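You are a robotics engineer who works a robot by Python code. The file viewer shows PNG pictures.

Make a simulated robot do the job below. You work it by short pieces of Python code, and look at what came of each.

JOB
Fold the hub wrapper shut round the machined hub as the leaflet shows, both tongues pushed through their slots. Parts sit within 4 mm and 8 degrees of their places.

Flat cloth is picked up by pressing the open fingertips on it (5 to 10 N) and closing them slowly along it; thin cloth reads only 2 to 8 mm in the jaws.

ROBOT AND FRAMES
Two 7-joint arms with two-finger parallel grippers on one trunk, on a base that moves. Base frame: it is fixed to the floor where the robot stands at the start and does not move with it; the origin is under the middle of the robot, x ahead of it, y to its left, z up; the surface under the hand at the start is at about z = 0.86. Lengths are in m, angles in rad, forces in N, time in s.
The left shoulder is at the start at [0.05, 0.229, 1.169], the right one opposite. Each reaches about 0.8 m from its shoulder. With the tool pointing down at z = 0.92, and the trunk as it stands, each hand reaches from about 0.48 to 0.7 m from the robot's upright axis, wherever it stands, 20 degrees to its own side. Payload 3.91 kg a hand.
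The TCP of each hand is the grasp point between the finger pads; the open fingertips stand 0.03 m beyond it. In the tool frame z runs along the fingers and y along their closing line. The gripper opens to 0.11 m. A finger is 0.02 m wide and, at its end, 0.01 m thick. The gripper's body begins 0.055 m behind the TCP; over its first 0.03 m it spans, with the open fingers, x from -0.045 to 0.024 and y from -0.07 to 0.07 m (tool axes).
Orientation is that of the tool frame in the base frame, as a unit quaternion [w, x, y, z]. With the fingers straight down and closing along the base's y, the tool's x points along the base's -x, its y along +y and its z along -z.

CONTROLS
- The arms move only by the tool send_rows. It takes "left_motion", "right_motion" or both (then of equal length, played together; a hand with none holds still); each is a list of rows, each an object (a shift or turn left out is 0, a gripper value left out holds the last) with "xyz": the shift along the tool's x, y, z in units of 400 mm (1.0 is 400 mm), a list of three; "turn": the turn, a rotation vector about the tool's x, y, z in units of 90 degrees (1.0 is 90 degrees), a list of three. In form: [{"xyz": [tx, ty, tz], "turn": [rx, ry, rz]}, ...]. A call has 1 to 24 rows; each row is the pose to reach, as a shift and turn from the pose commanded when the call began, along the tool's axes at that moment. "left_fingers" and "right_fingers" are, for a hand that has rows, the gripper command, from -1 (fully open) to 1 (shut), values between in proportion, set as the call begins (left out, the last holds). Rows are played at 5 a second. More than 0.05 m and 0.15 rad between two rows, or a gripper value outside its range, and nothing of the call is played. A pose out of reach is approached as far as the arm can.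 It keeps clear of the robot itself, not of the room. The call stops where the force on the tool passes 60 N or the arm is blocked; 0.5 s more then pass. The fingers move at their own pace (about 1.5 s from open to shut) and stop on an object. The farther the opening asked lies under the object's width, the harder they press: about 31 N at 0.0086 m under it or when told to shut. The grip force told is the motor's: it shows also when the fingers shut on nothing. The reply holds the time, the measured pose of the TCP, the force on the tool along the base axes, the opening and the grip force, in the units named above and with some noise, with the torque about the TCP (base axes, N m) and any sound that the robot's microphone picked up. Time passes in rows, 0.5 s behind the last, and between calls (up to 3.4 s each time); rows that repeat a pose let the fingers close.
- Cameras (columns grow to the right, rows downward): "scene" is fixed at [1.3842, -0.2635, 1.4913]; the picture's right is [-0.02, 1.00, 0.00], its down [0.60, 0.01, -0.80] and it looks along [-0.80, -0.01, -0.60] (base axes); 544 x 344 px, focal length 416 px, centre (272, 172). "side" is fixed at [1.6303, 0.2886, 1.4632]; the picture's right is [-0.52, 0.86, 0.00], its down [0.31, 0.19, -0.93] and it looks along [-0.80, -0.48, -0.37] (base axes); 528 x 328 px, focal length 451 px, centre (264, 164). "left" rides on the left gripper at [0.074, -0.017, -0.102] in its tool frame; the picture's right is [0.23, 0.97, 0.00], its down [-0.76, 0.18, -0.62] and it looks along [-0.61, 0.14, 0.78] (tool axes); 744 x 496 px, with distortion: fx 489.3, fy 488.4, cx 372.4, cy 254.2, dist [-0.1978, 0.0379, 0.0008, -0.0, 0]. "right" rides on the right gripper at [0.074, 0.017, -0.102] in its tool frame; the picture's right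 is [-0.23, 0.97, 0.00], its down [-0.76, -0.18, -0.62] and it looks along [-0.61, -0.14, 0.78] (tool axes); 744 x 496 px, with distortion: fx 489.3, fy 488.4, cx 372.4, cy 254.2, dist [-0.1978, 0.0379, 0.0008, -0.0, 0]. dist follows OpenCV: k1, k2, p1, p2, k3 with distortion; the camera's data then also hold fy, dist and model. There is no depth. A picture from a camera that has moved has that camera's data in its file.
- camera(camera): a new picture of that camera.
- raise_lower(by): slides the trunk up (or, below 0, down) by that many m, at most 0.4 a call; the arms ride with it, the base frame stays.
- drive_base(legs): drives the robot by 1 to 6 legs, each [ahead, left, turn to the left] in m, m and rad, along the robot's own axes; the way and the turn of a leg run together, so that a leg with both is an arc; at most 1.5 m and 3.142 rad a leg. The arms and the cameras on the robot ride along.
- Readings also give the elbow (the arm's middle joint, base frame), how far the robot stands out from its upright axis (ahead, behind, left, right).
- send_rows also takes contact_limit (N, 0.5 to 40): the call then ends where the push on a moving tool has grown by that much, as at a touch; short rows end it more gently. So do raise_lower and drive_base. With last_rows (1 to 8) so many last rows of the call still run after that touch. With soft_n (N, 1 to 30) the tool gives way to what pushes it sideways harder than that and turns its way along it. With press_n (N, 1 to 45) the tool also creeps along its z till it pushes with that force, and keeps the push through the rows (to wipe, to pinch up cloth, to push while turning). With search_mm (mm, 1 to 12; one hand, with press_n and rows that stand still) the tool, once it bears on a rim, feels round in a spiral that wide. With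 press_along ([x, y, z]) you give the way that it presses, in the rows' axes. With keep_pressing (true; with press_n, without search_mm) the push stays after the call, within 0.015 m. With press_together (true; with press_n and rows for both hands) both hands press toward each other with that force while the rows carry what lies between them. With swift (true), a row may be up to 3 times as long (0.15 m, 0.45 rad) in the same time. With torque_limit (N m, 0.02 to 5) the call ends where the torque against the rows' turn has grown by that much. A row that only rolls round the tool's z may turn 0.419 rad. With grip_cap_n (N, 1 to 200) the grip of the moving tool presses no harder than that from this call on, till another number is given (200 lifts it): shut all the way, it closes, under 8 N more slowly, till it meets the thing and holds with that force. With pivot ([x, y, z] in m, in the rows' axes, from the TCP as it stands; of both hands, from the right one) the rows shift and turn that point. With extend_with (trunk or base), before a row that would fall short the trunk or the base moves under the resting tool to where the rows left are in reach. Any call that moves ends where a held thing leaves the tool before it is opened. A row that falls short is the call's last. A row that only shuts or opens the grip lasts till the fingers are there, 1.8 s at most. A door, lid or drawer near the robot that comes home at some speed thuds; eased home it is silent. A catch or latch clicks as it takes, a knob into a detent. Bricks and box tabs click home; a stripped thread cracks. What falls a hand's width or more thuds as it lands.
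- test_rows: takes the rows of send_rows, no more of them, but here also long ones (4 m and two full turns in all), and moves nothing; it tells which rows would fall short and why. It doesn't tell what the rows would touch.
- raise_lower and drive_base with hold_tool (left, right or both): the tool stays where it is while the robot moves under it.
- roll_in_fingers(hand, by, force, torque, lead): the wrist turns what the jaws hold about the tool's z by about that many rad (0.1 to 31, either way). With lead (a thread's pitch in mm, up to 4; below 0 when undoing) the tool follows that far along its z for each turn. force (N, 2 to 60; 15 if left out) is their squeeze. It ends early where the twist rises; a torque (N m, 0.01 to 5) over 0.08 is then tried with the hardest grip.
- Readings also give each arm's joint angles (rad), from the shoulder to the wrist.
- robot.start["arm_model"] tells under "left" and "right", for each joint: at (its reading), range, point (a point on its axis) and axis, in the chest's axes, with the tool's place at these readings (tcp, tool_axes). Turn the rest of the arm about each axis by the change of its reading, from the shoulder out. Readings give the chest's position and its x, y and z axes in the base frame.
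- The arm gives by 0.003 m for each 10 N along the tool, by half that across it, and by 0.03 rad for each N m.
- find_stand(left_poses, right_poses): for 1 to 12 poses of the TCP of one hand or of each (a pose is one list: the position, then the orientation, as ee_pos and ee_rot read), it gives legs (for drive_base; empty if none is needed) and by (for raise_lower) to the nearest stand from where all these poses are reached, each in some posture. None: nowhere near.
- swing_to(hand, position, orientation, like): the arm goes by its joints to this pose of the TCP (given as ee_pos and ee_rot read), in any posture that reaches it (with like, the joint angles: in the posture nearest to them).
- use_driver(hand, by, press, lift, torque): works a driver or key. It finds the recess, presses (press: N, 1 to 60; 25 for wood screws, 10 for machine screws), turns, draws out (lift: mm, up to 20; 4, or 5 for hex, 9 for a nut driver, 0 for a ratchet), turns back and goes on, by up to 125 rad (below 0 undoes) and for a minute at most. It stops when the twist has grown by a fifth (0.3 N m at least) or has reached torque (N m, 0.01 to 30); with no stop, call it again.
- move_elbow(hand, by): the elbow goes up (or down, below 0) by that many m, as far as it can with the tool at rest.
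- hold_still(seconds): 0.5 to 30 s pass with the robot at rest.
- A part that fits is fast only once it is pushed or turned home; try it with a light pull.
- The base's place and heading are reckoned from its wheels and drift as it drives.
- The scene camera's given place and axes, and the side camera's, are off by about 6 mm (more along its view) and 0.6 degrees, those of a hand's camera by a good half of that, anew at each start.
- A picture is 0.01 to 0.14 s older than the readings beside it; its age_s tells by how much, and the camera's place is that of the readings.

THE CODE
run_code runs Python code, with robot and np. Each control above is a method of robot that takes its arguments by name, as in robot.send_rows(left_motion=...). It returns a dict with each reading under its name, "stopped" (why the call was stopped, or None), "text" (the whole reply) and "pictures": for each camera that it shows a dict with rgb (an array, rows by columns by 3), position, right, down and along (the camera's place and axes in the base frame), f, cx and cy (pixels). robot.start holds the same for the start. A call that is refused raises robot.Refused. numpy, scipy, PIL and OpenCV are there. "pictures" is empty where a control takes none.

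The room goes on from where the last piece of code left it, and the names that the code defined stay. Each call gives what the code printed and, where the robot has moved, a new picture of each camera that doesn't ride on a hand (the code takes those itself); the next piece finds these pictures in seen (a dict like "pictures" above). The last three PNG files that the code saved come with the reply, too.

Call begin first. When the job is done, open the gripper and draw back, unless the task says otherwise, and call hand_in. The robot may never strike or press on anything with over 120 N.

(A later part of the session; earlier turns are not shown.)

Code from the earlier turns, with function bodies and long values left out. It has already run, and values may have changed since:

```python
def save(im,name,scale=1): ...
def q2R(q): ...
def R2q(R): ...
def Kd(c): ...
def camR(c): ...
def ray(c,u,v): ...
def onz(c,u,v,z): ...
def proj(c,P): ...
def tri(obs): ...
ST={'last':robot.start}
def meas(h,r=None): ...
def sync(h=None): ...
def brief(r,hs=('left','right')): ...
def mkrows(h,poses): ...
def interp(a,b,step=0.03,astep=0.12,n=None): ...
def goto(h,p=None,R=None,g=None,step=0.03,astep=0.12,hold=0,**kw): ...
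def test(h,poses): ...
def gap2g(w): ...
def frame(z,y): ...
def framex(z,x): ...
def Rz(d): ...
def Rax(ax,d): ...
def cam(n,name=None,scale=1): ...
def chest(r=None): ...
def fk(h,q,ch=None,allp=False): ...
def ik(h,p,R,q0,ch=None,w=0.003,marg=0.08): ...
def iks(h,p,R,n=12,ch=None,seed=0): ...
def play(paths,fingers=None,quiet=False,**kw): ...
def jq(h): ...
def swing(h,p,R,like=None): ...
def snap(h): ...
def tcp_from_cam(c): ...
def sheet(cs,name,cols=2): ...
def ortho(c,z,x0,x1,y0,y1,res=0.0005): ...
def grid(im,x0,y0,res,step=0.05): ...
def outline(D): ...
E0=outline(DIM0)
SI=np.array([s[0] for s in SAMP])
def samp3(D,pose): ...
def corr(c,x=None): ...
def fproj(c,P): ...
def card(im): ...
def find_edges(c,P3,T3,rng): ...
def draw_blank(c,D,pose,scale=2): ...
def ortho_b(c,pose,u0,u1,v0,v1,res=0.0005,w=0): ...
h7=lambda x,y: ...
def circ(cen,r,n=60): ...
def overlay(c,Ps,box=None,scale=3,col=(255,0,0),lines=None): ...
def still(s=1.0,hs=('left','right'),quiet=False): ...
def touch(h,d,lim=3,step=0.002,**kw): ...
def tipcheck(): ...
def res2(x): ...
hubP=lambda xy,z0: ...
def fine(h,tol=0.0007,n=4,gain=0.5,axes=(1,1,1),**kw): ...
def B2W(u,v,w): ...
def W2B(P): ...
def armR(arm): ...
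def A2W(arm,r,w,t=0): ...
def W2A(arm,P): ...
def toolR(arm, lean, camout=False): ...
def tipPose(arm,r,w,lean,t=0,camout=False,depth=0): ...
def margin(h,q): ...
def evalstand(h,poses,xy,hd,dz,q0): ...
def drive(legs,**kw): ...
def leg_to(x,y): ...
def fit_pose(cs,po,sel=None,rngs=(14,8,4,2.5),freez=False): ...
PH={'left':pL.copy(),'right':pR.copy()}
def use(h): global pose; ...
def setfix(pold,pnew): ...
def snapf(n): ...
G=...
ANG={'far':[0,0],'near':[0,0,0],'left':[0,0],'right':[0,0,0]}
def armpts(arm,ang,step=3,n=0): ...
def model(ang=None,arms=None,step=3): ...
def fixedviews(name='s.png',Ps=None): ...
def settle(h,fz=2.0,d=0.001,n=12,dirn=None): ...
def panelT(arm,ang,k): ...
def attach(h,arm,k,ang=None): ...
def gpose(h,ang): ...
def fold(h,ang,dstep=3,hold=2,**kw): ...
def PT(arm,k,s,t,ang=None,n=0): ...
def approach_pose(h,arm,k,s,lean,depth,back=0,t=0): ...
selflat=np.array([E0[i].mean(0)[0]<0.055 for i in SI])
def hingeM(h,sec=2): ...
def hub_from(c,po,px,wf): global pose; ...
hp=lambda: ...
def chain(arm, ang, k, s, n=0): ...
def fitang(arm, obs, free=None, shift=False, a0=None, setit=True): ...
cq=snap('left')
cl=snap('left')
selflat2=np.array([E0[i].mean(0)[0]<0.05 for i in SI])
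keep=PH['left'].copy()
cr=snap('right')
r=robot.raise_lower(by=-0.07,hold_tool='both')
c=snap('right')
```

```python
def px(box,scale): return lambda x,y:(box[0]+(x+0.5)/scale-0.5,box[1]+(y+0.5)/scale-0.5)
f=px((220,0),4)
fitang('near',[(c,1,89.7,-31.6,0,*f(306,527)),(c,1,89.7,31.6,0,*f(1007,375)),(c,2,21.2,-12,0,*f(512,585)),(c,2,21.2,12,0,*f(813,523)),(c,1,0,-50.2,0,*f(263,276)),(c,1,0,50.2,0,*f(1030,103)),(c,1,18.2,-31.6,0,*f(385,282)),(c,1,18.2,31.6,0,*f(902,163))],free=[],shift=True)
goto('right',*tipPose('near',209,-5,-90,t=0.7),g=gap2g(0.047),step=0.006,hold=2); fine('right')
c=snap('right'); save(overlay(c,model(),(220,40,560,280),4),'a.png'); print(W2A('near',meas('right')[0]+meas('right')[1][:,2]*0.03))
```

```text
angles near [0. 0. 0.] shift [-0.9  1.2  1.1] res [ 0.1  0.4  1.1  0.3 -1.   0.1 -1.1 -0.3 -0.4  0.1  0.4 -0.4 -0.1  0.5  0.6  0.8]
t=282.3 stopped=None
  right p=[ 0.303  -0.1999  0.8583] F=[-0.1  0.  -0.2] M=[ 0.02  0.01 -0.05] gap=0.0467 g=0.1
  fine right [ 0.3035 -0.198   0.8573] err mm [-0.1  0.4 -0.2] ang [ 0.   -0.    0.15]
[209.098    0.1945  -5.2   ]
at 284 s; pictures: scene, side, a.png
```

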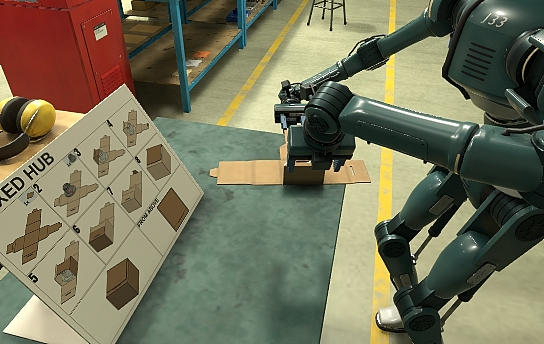

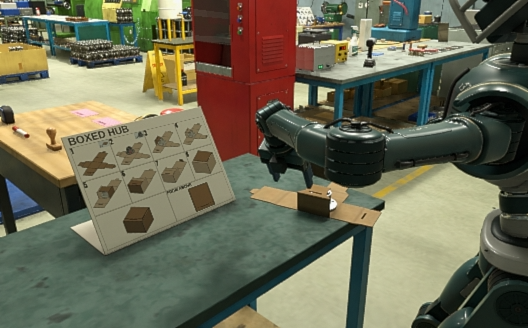

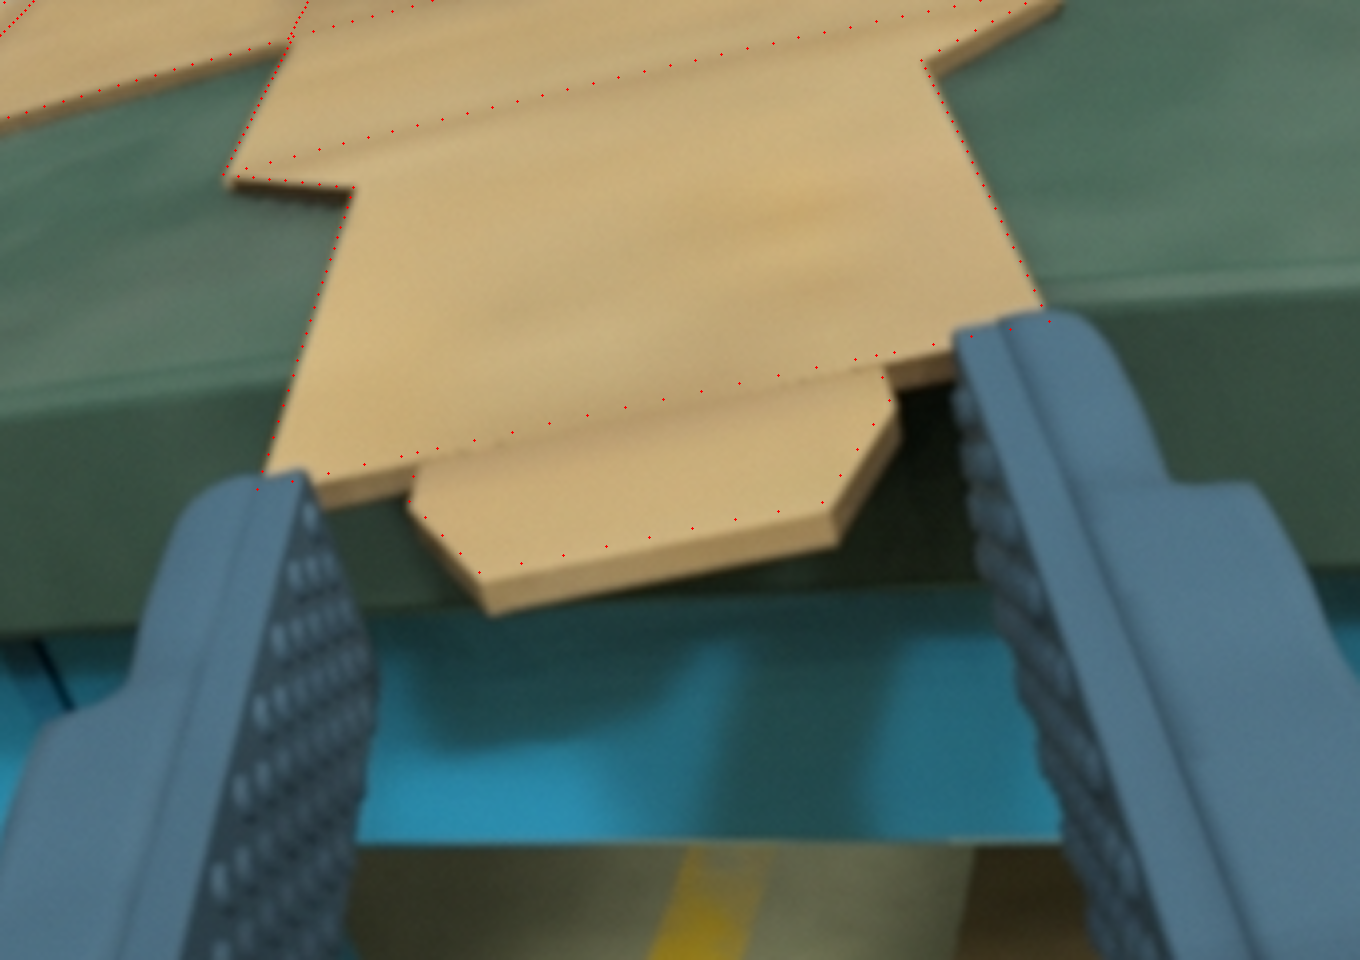

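```python
T=2.8
goto('right',*tipPose('near',207.6,-5.5,-90,t=0.7),step=0.006,hold=2); fine('right')
goto('right',g=gap2g(0.02),hold=8,grip_cap_n=15)
c=snap('right'); im1=overlay(c,model(),(280,80,500,230),4)
attach('right','near',2)
for a in ([0,1.5,10],[0,3,35],[0,4,60]):
    r=fold('right',a,dstep=4,hold=2)
    if r.get('bad') or np.linalg.norm(r['right_force'])>7: break
c=snap('right'); im2=overlay(c,model(),(280,80,500,230),4); save(np.vstack([im1,im2]),'a.png')
```

```text
t=285.1 stopped=None
  right p=[ 0.3048 -0.1985  0.8575] F=[-0.4  0.4 -0.5] M=[-0.02  0.03  0.01] gap=0.0467 g=0.1
  fine right [ 0.3048 -0.1985  0.8575] err mm [-0.2 -0.2  0.5] ang [0.08 0.08 0.23]
t=287.7 stopped=None
  right p=[ 0.3059 -0.1988  0.858 ] F=[-1.2  0.1  0.9] M=[0.   0.03 0.  ] gap=0.0347 g=14.1
  attach: tip in panel frame (mm) [ 2.8  1.2 -5.5]
t=288.8 stopped=None
  right p=[ 0.3057 -0.1979  0.8666] F=[ 0.7 -0.6 -0.5] M=[-0.11 -0.04 -0.01] gap=0.0347 g=15.4
t=290.7 stopped=None
  right p=[ 0.3098 -0.1978  0.8834] F=[0.5 0.4 0.4] M=[-0.06 -0.06 -0.03] gap=0.0347 g=14.8
t=292.6 stopped=None
  right p=[ 0.3174 -0.1973  0.897 ] F=[-0.3  0.1  0.2] M=[-0.04  0.   -0.04] gap=0.0347 g=14.9
at 293 s; pictures: scene, side, a.png
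```

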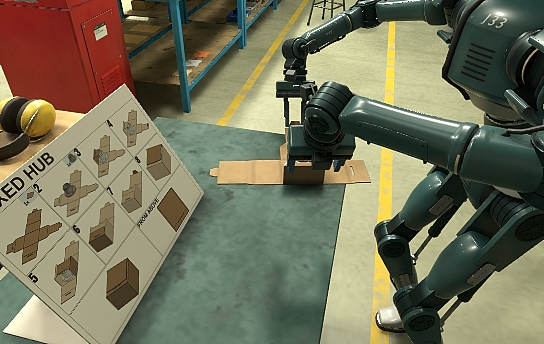

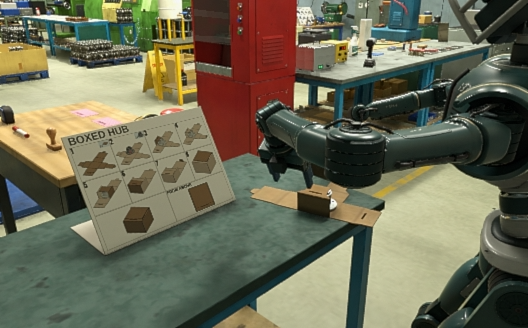

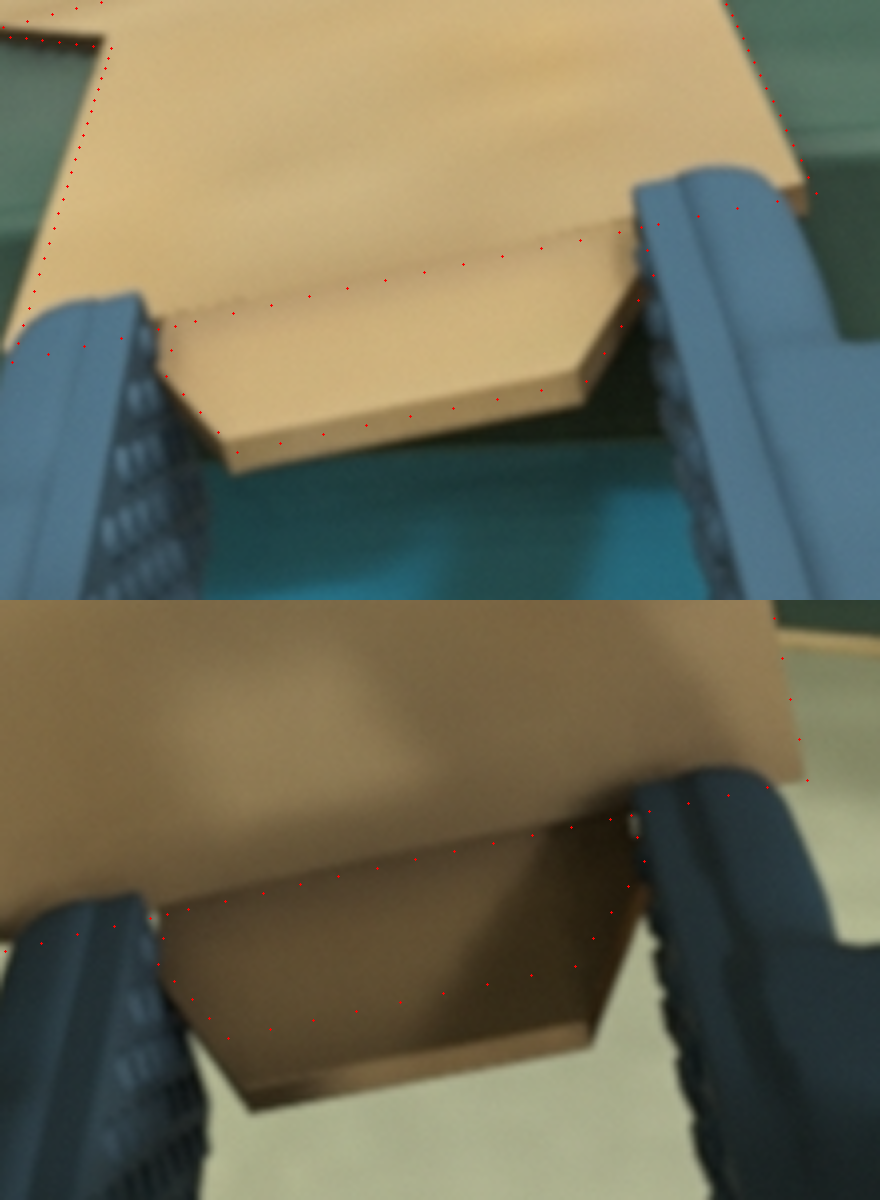

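```python
f=px((280,80),4)
def tongue_fit(c,pts,f,arm='near',**kw):
    g=G[arm]; spec=[(1,g['L'][1],g['fw'],0),(2,0,-g['tw'],0),(2,0,g['tw'],0),(2,21.2,-g['tw2'],0),(2,21.2,g['tw2'],0)]
    return fitang(arm,[(c,*s,*f(*p)) for s,p in zip(spec,pts) if p is not None],**kw)
tongue_fit(c,[(805,180),(160,307),(637,212),(243,490),(590,420)],f,free=[2],shift=True,setit=False)
goto('right',g=1,hold=4,grip_cap_n=30)
ims=[]
for a in ([0,4,85],[0,4,105]):
    r=fold('right',a,dstep=4,hold=2)
    c=snap('right'); ims.append(overlay(c,model(),(280,80,500,230),4))
    if r.get('bad') or np.linalg.norm(r['right_force'])>7: break
save(np.vstack(ims),'a.png'); print(jq('right'))
```

```text
angles near [ 0.   4.  46.8] shift [-0.2  0.   0.5] res [ 0.5 -0.8  1.4  1.1 -1.4 -0.1  0.7 -0.2 -0.9  0.1]
t=294.0 stopped=None
  right p=[ 0.3176 -0.1976  0.8971] F=[-2.7  0.  -0.5] M=[-0.05  0.05 -0.25] gap=0.0347 g=30.2
t=295.9 stopped=None
  right p=[ 0.3315 -0.1964  0.9019] F=[-0.2 -1.  -0.7] M=[ 0.04  0.   -0.02] gap=0.0347 g=30.0
t=297.5 stopped=None
  right p=[ 0.342  -0.1964  0.9027] F=[ 1.5 -0.4 -0.3] M=[ 0.02 -0.06 -0.31] gap=0.0347 g=29.9
[ 1.328  0.592 -1.646  1.653 -1.943  1.674 -0.48 ]
at 298 s; pictures: scene, side, a.png
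```

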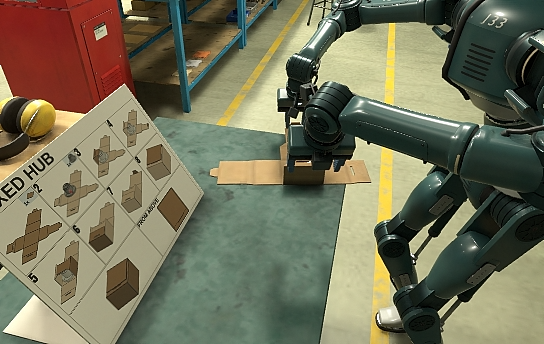

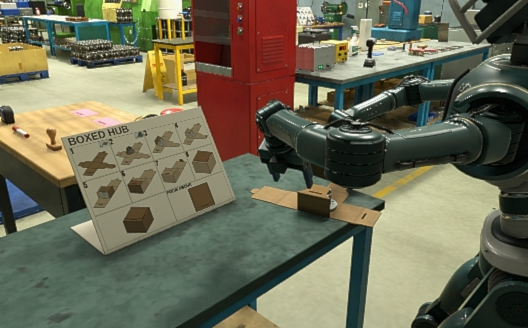

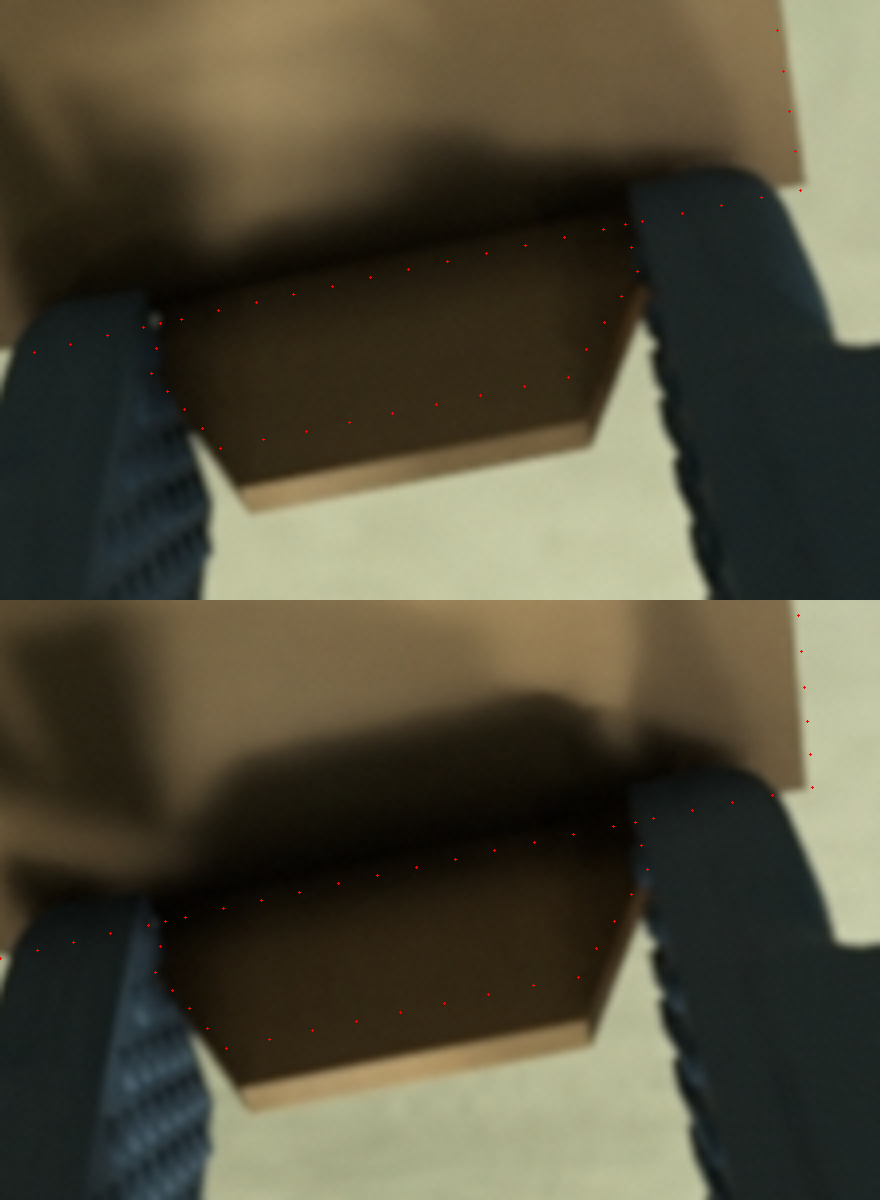

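```python
ims=[]
for a in ([0,4,120],[0,4,131]):
    r=fold('right',a,dstep=3,hold=3)
    if r.get('bad') or np.linalg.norm(r['right_force'])>7: break
still(2,['right'])
c=snap('right'); cmax=c; amax=list(ANG['near']); ims.append(overlay(c,model(),(280,80,500,230),4))
fold('right',[0,2,103],dstep=3)
goto('right',g=gap2g(0.05),hold=5); still(1,quiet=True)
goto('right',*tipPose('near',212,32,-10),step=0.008,hold=2)
c=snap('right'); ANG['near']=[0,0,90]; ims.append(overlay(c,model(),(280,30,500,180),4))
save(np.vstack(ims),'a.png'); print(jq('right'))
```

```text
t=299.4 stopped=None
  right p=[ 0.3517 -0.1949  0.8997] F=[-1.  -0.5  0.8] M=[-0.07 -0.16 -0.21] gap=0.0347 g=30.7
t=301.0 stopped=None
  right p=[ 0.3581 -0.1934  0.8955] F=[-1.1 -0.4  0.6] M=[-0.05 -0.05 -0.02] gap=0.0347 g=30.0
t=303.0 stopped=None
  right p=[ 0.3581 -0.1934  0.896 ] F=[-0.3  0.5  0.7] M=[-0.01 -0.04  0.03] gap=0.0347 g=29.7
t=305.5 stopped=None
  right p=[ 0.3416 -0.1959  0.8998] F=[-1.1  0.7 -0.4] M=[-0.03  0.01 -0.01] gap=0.0347 g=30.2
t=307.5 stopped=None
  right p=[ 0.3415 -0.1959  0.8999] F=[-0.4 -0.3 -0.5] M=[-0.01 -0.01  0.  ] gap=0.0498 g=0.0
t=310.0 stopped=None
  right p=[ 0.3242 -0.1955  0.9238] F=[-0.5  0.7 -0.2] M=[ 0.    0.01 -0.02] gap=0.0498 g=0.1
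[ 1.424  0.888 -1.695  1.735 -1.585  1.222 -0.747]
at 310 s; pictures: scene, side, a.png
```

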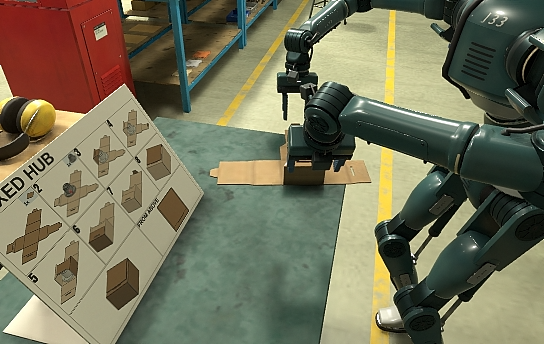

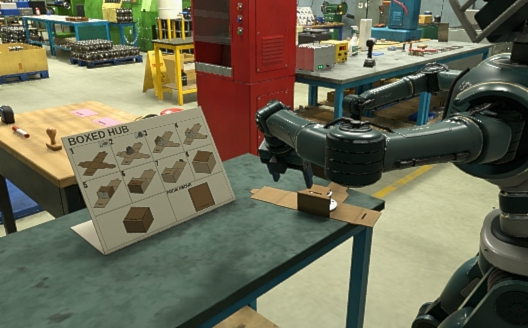

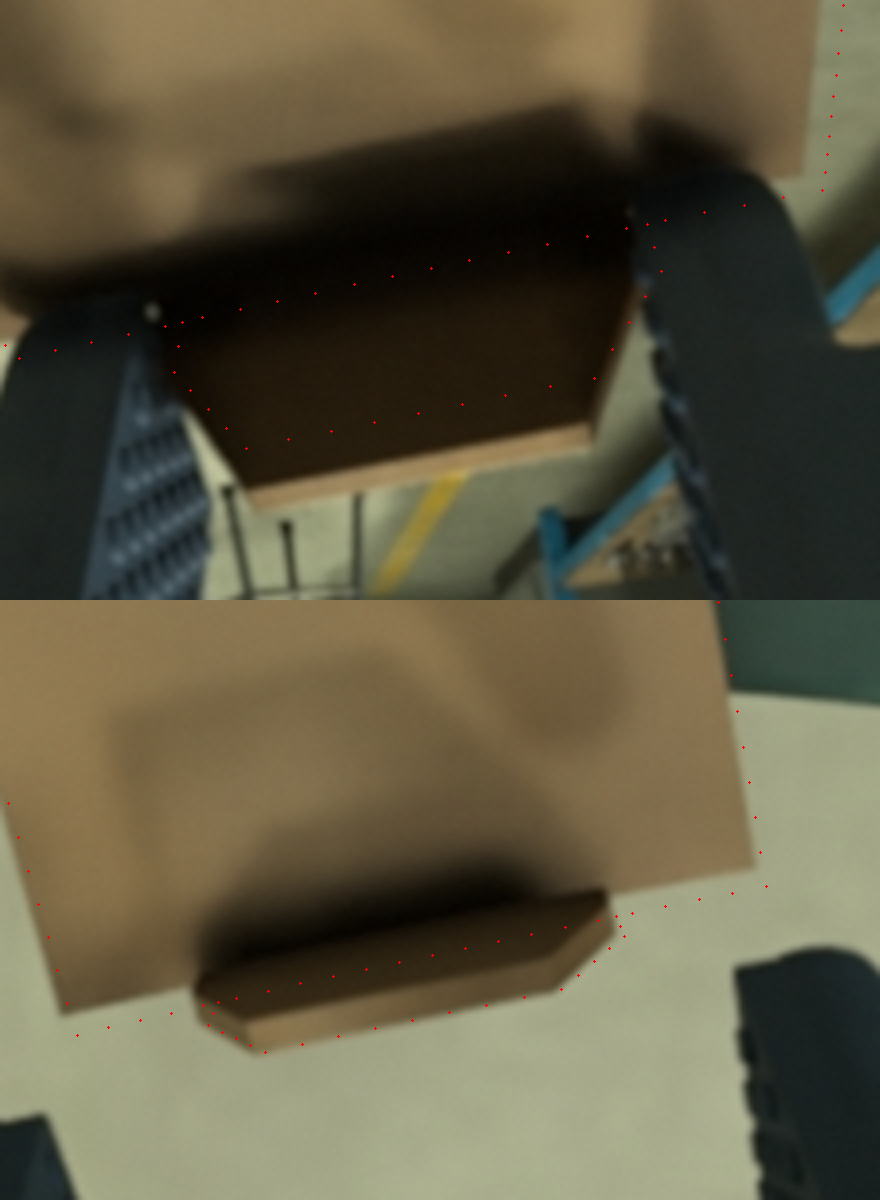

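```python
f=px((280,30),4)
fitang('near',[(c,1,89.7,-31.6,0,*f(62,415)),(c,1,89.7,31.6,0,*f(757,268)),(c,2,0,-18.2,0,*f(193,387)),(c,2,0,18.2,0,*f(606,290)),(c,2,21.2,-12,0,*f(247,420)),(c,2,21.2,12,0,*f(546,358))],free=[2],shift=True)
goto('right',*tipPose('near',200,70,-10))
goto('right',*tipPose('near',130,140,-35),g=gap2g(0.078),hold=2); cr=snap('right')
selflat3=np.array([-0.2<E0[i].mean(0)[0]<0.05 for i in SI])
PH['right']=fit_pose([cr],PH['right'],sel=selflat3,rngs=(8,4,2.5)); use('right')
save(overlay(cr,model(),None,2),'a.png')
```

```text
angles near [ 0.   0.  92.4] shift [-2.  -0.8  0.2] res [ 0.   0.5 -0.7 -0.3  2.7 -0.8 -0.5  1.7 -0.1  0.4 -0.4 -0.2]
t=310.7 stopped=None
  right p=[ 0.3361 -0.1938  0.961 ] F=[ 0.3 -0.2 -0.4] M=[-0.01  0.01  0.01] gap=0.0498 g=0.0
t=312.1 stopped=None
  right p=[ 0.395  -0.1904  1.0259] F=[ 0.2 -0.3 -0.1] M=[ 0.02 -0.01 -0.03] gap=0.0774 g=0.0
fit [ 0.5435 -0.1787  0.8635  4.2933] med 0.25 [163]
at 312 s; pictures: scene, side, a.png
```

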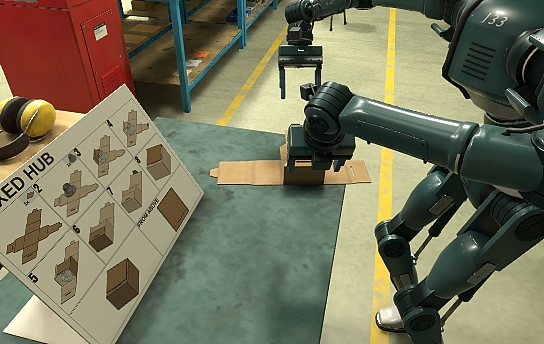

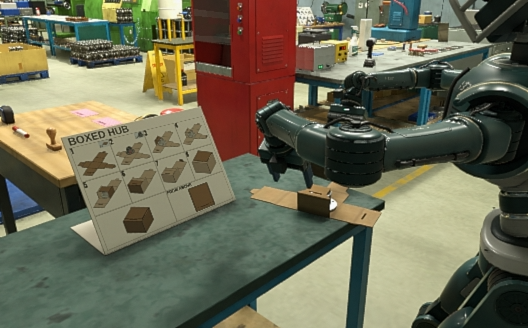

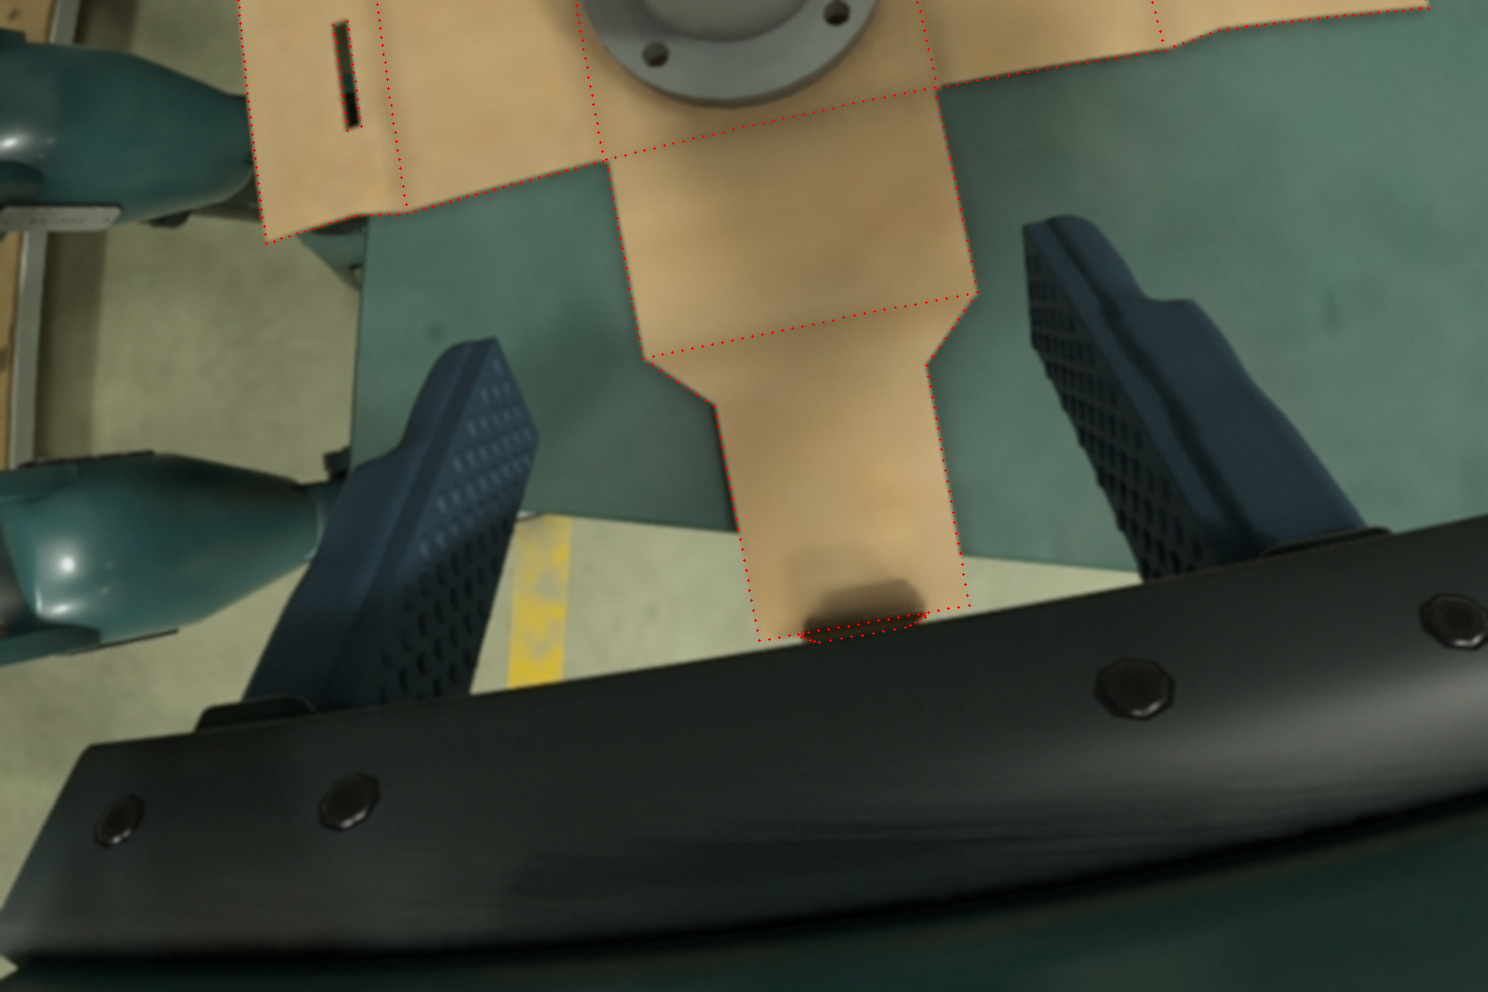

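```python
ANG['near']=[0,0,92.4]
goto('right',*tipPose('near',176,50,0),g=gap2g(0.076))
goto('right',*tipPose('near',176,3,0),step=0.012,hold=2); fine('right')
settle('right',1.8)
goto('right',g=gap2g(0.05),hold=8,grip_cap_n=12)
c=snap('right'); save(overlay(c,model(),None,1.5),'a.png')
attach('right','near',1)
for a in ([0.5,10,92.4],[1.5,28,92.4],[2,41,92.4]):
    r=fold('right',a,dstep=3,hold=2)
    if r.get('bad') or np.linalg.norm(r['right_force'])>7: break
c=snap('right'); save(overlay(c,model(),None,1.5),'b.png'); fixedviews('s.png');
```

```text
t=313.8 stopped=None
  right p=[ 0.3668 -0.1915  0.9417] F=[-0.8 -0.5  0.9] M=[0.   0.01 0.01] gap=0.0759 g=0.0
t=315.1 stopped=None
  right p=[ 0.3666 -0.1911  0.8951] F=[ 0.4  0.  -0.3] M=[ 0.    0.04 -0.05] gap=0.0759 g=0.1
  fine right [ 0.3682 -0.1921  0.8967] err mm [ 0.2 -0.2  1.2] ang [-0.    0.    0.18]
    [0.3685, -0.1926, 0.895] [-0.2 -0.5 -1. ] [-0.01, 0.01, 0.0]
    [0.3686, -0.1922, 0.8933] [ 0.2 -0.3  0.5] [0.0, 0.03, -0.01]
    [0.368, -0.1925, 0.8924] [-0.1 -0.2  0.2] [0.03, -0.01, 0.02]
    [0.3695, -0.1913, 0.8915] [ 0.  -0.1 -0.5] [-0.03, 0.0, 0.01]
    [0.3679, -0.1918, 0.8915] [-0.3 -0.1  0.8] [0.0, 0.0, -0.01]
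    [0.3679, -0.1919, 0.891] [ 0.3 -0.3  1.6] [0.01, 0.02, -0.02]
    [0.3679, -0.1919, 0.891] [-0.6  1.   6.4] [0.09, 0.02, 0.02]
t=326.4 stopped=None
  right p=[ 0.3681 -0.1919  0.891 ] F=[-0.7  0.2  4.7] M=[0.05 0.02 0.02] gap=0.0613 g=10.9
  attach: tip in panel frame (mm) [61.6  0.  -2.5]
t=327.7 stopped=None
  right p=[ 0.3747 -0.1916  0.8999] F=[0.8 0.8 0.1] M=[-0.06 -0.09  0.01] gap=0.0609 g=10.6
t=329.6 stopped=None
  right p=[ 0.3885 -0.1904  0.9167] F=[-1.5 -1.6  0.5] M=[0.01 0.03 0.  ] gap=0.0609 g=10.6
t=331.3 stopped=None
  right p=[ 0.403  -0.1907  0.9249] F=[-2.8  0.2  0.8] M=[-0.02  0.1   0.04] gap=0.0609 g=11.1
at 331 s; pictures: scene, side, a.png, b.png, s.png
```

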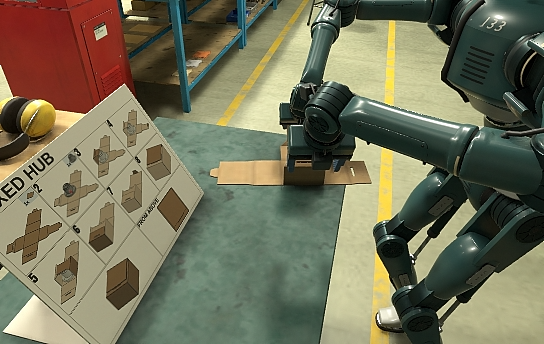

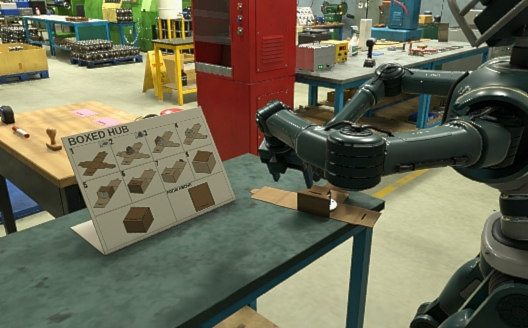

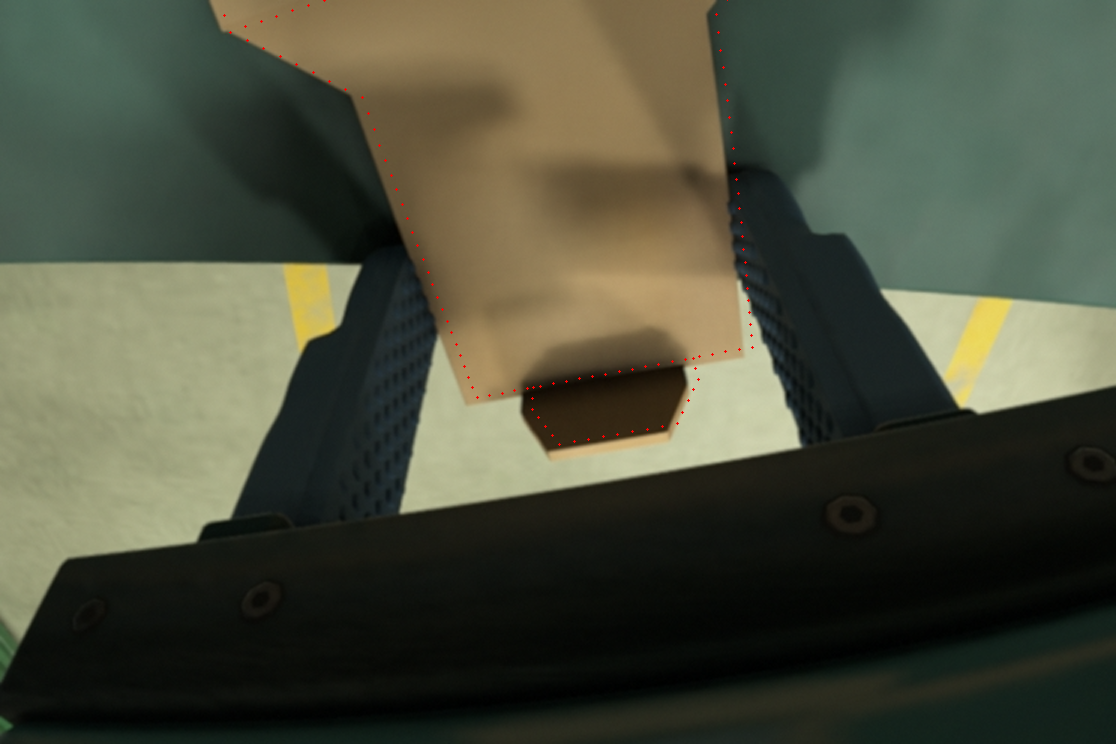

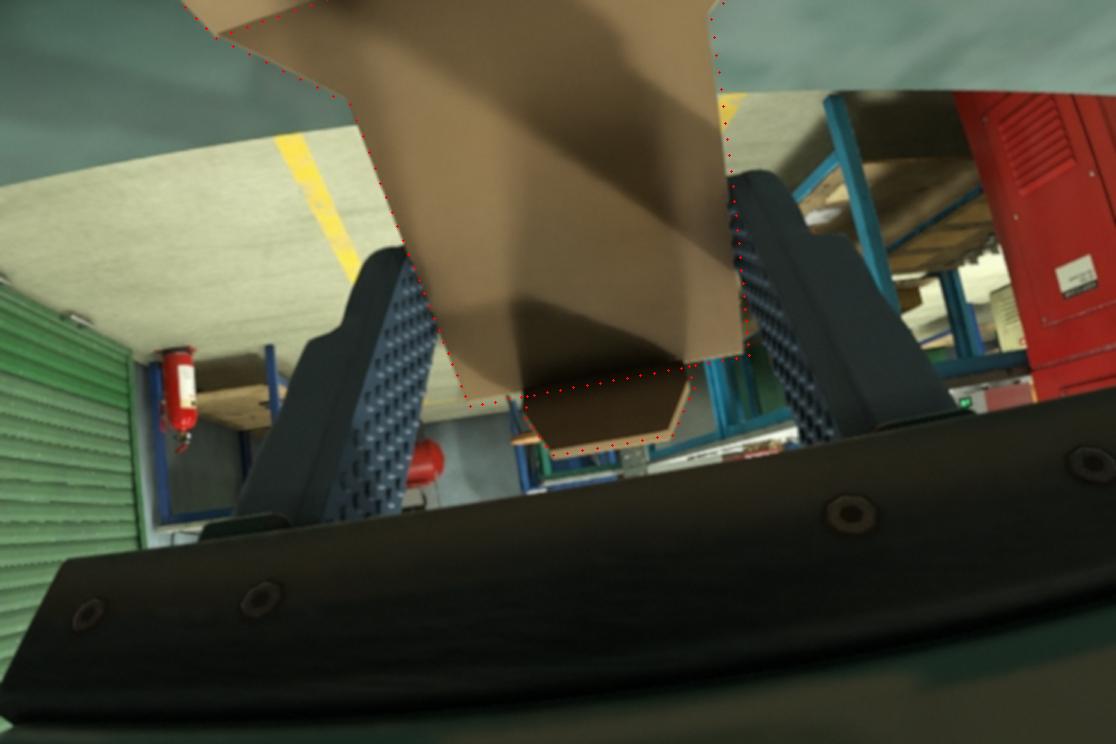

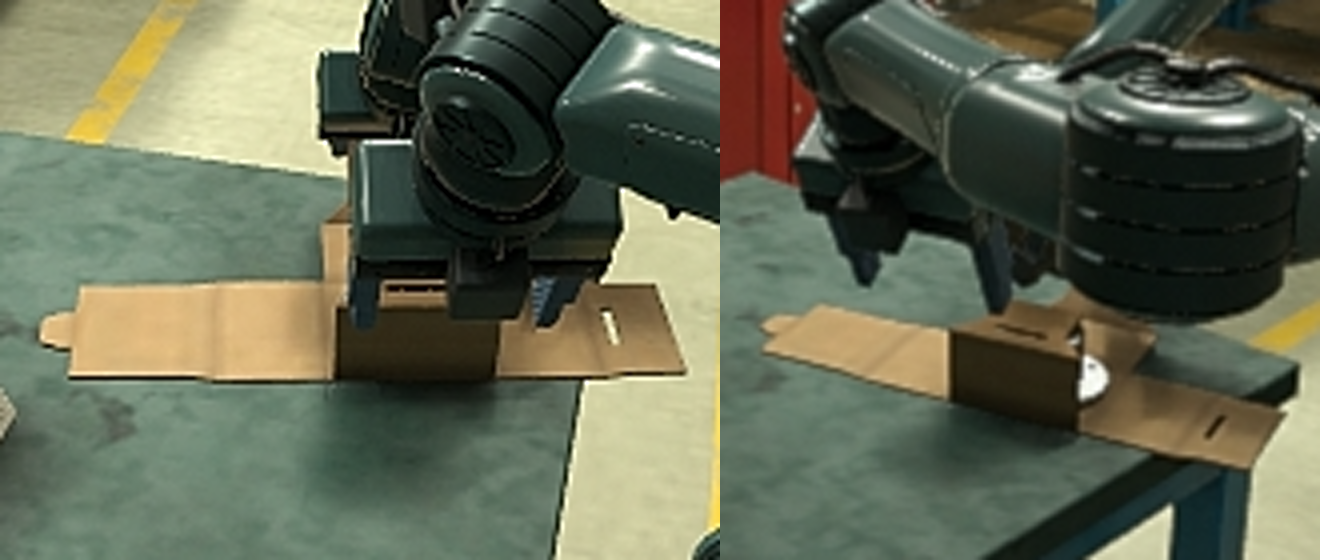

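```python
fold('right',[1,20,92.4],dstep=3)
goto('right',g=gap2g(0.078),hold=5)
ANG['near']=[0,15,92.4]
goto('right',*tipPose('near',185,55,-20))
goto('right',*tipPose('near',205,45,-70),hold=2)
c=snap('right'); save(overlay(c,model(),None,2),'a.png')
```

```text
t=333.4 stopped=None
  right p=[ 0.3833 -0.19    0.9104] F=[ 1.  -0.4 -0.7] M=[ 0.05 -0.04 -0.04] gap=0.0609 g=10.4
t=335.0 stopped=None
  right p=[ 0.3825 -0.1915  0.9097] F=[-0.2  0.2 -0.5] M=[ 0.   -0.03 -0.03] gap=0.0782 g=0.0
t=336.7 stopped=None
  right p=[ 0.3498 -0.1924  0.9431] F=[0.2 1.1 0.9] M=[ 0.02 -0.02 -0.01] gap=0.0782 g=0.0
t=338.8 stopped=None
  right p=[ 0.3106 -0.1981  0.9146] F=[-1.3 -0.5 -0.6] M=[0.01 0.01 0.  ] gap=0.0782 g=0.2
at 339 s; pictures: scene, side, a.png
```

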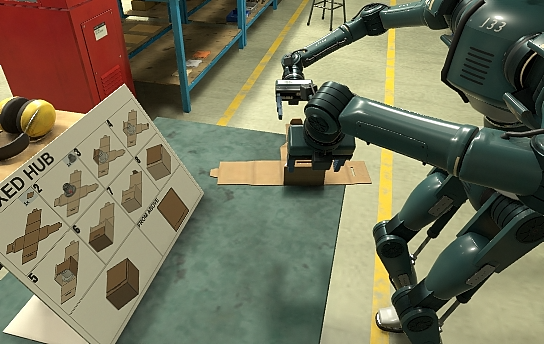

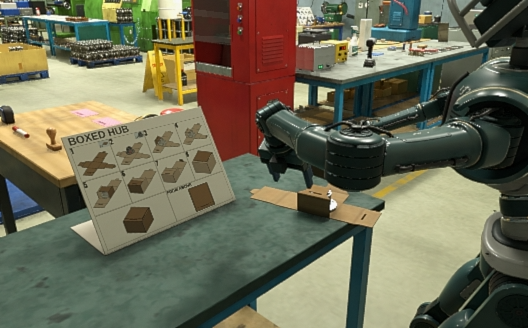

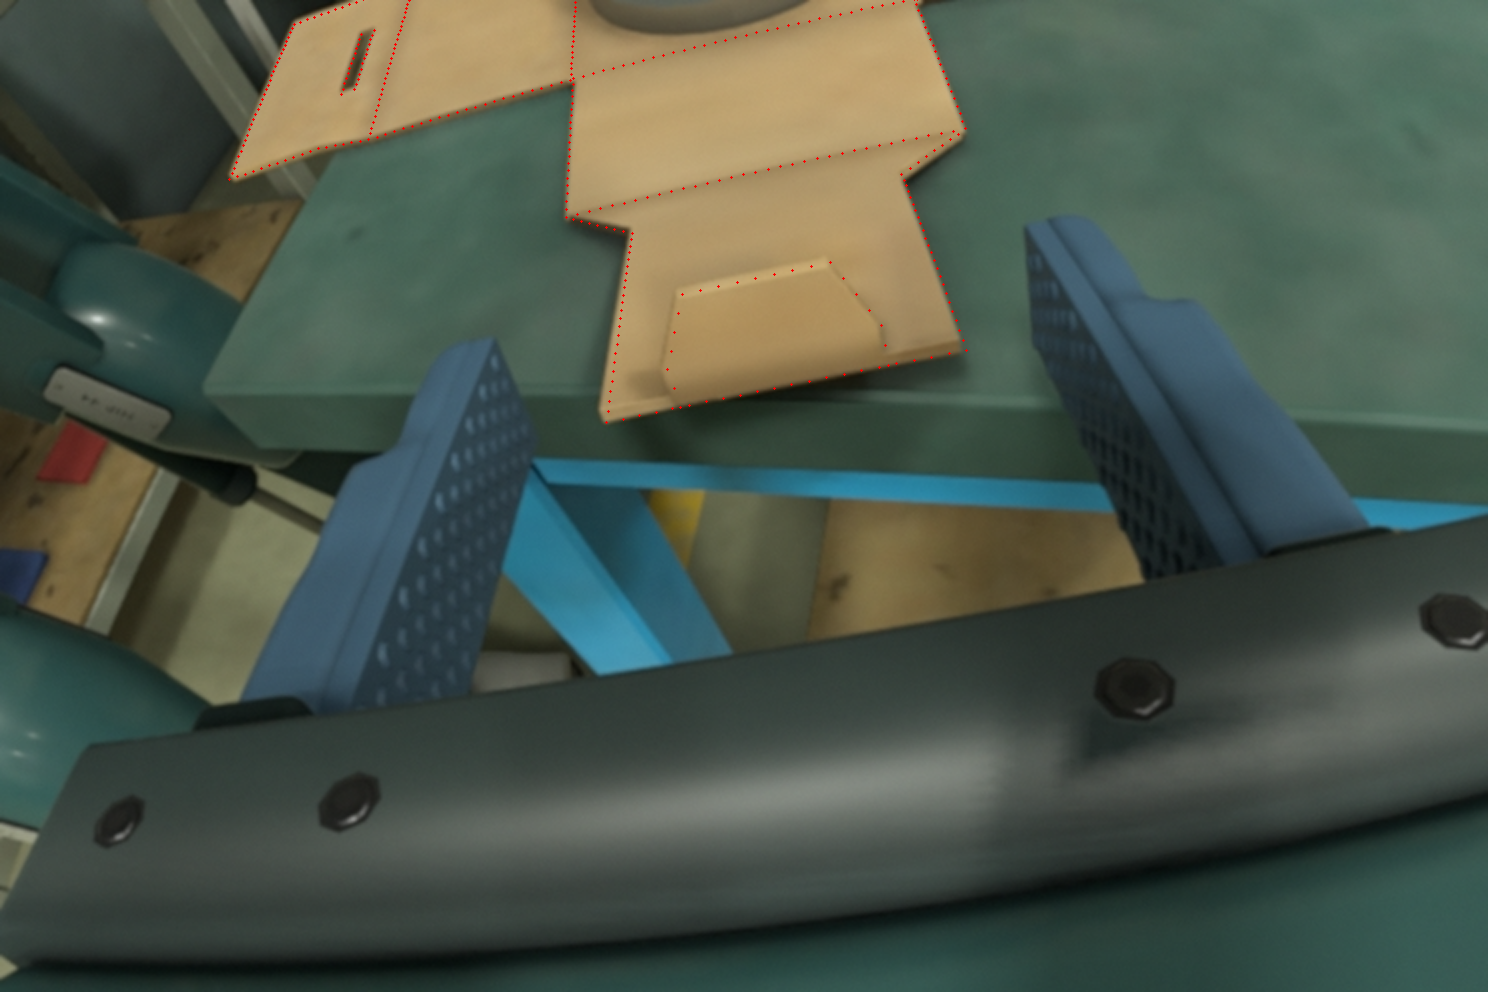

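```python
ANG['near']=[0,16.3,92.4]
goto('right',*approach_pose('right','near',1,72,-72,8,t=-0.5),step=0.008,hold=2); fine('right')
goto('right',g=gap2g(0.05),hold=8,grip_cap_n=12)
c=snap('right'); save(overlay(c,model(),None,1.5),'a.png')
attach('right','near',1)
for a in ([2,40,92.4],[3,70,92.4],[4,100,92.4],[4,123,92.4]):
    r=fold('right',a,dstep=3,hold=2)
    if r.get('bad') or np.linalg.norm(r['right_force'])>7: break
still(2,['right'])
c=snap('right'); save(overlay(c,model(),None,1.5),'b.png'); print(jq('right'))
```

```text
t=340.3 stopped=None
  right p=[ 0.339  -0.1936  0.8871] F=[ 0.3 -0.4 -0.6] M=[-0.02  0.    0.01] gap=0.0782 g=0.0
  fine right [ 0.341  -0.1928  0.892 ] err mm [1.3 0.7 1.5] ang [-0.09  0.07  0.31]
t=345.3 stopped=None
  right p=[ 0.3409 -0.1933  0.8921] F=[ 0.7 -0.4 -0.3] M=[-0.01  0.02 -0.04] gap=0.0610 g=9.9
  attach: tip in panel frame (mm) [63.3 -0.6  1.6]
t=347.7 stopped=None
  right p=[ 0.3595 -0.1924  0.9304] F=[-1.1  0.5  0.7] M=[-0.04  0.01 -0.14] gap=0.0610 g=12.0
t=350.4 stopped=None
  right p=[ 0.4022 -0.189   0.9551] F=[-2.8 -1.4  1.1] M=[-0.05  0.14 -0.07] gap=0.0610 g=12.0
t=353.1 stopped=None
  right p=[ 0.4536 -0.1848  0.956 ] F=[-0.9 -2.7  1.4] M=[ 0.02  0.04 -0.24] gap=0.0610 g=11.8
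t=355.2 stopped=None
  right p=[ 0.4872 -0.182   0.9404] F=[ 0.5 -3.5  1.3] M=[ 0.06 -0.12 -0.25] gap=0.0610 g=11.9
t=357.2 stopped=None
  right p=[ 0.4872 -0.1819  0.9403] F=[ 1.1 -3.1  1.3] M=[ 0.07 -0.03 -0.24] gap=0.0610 g=12.4
[ 1.63  -0.086 -2.07   1.241 -1.532  1.766 -0.295]
at 357 s; pictures: scene, side, a.png, b.png
```

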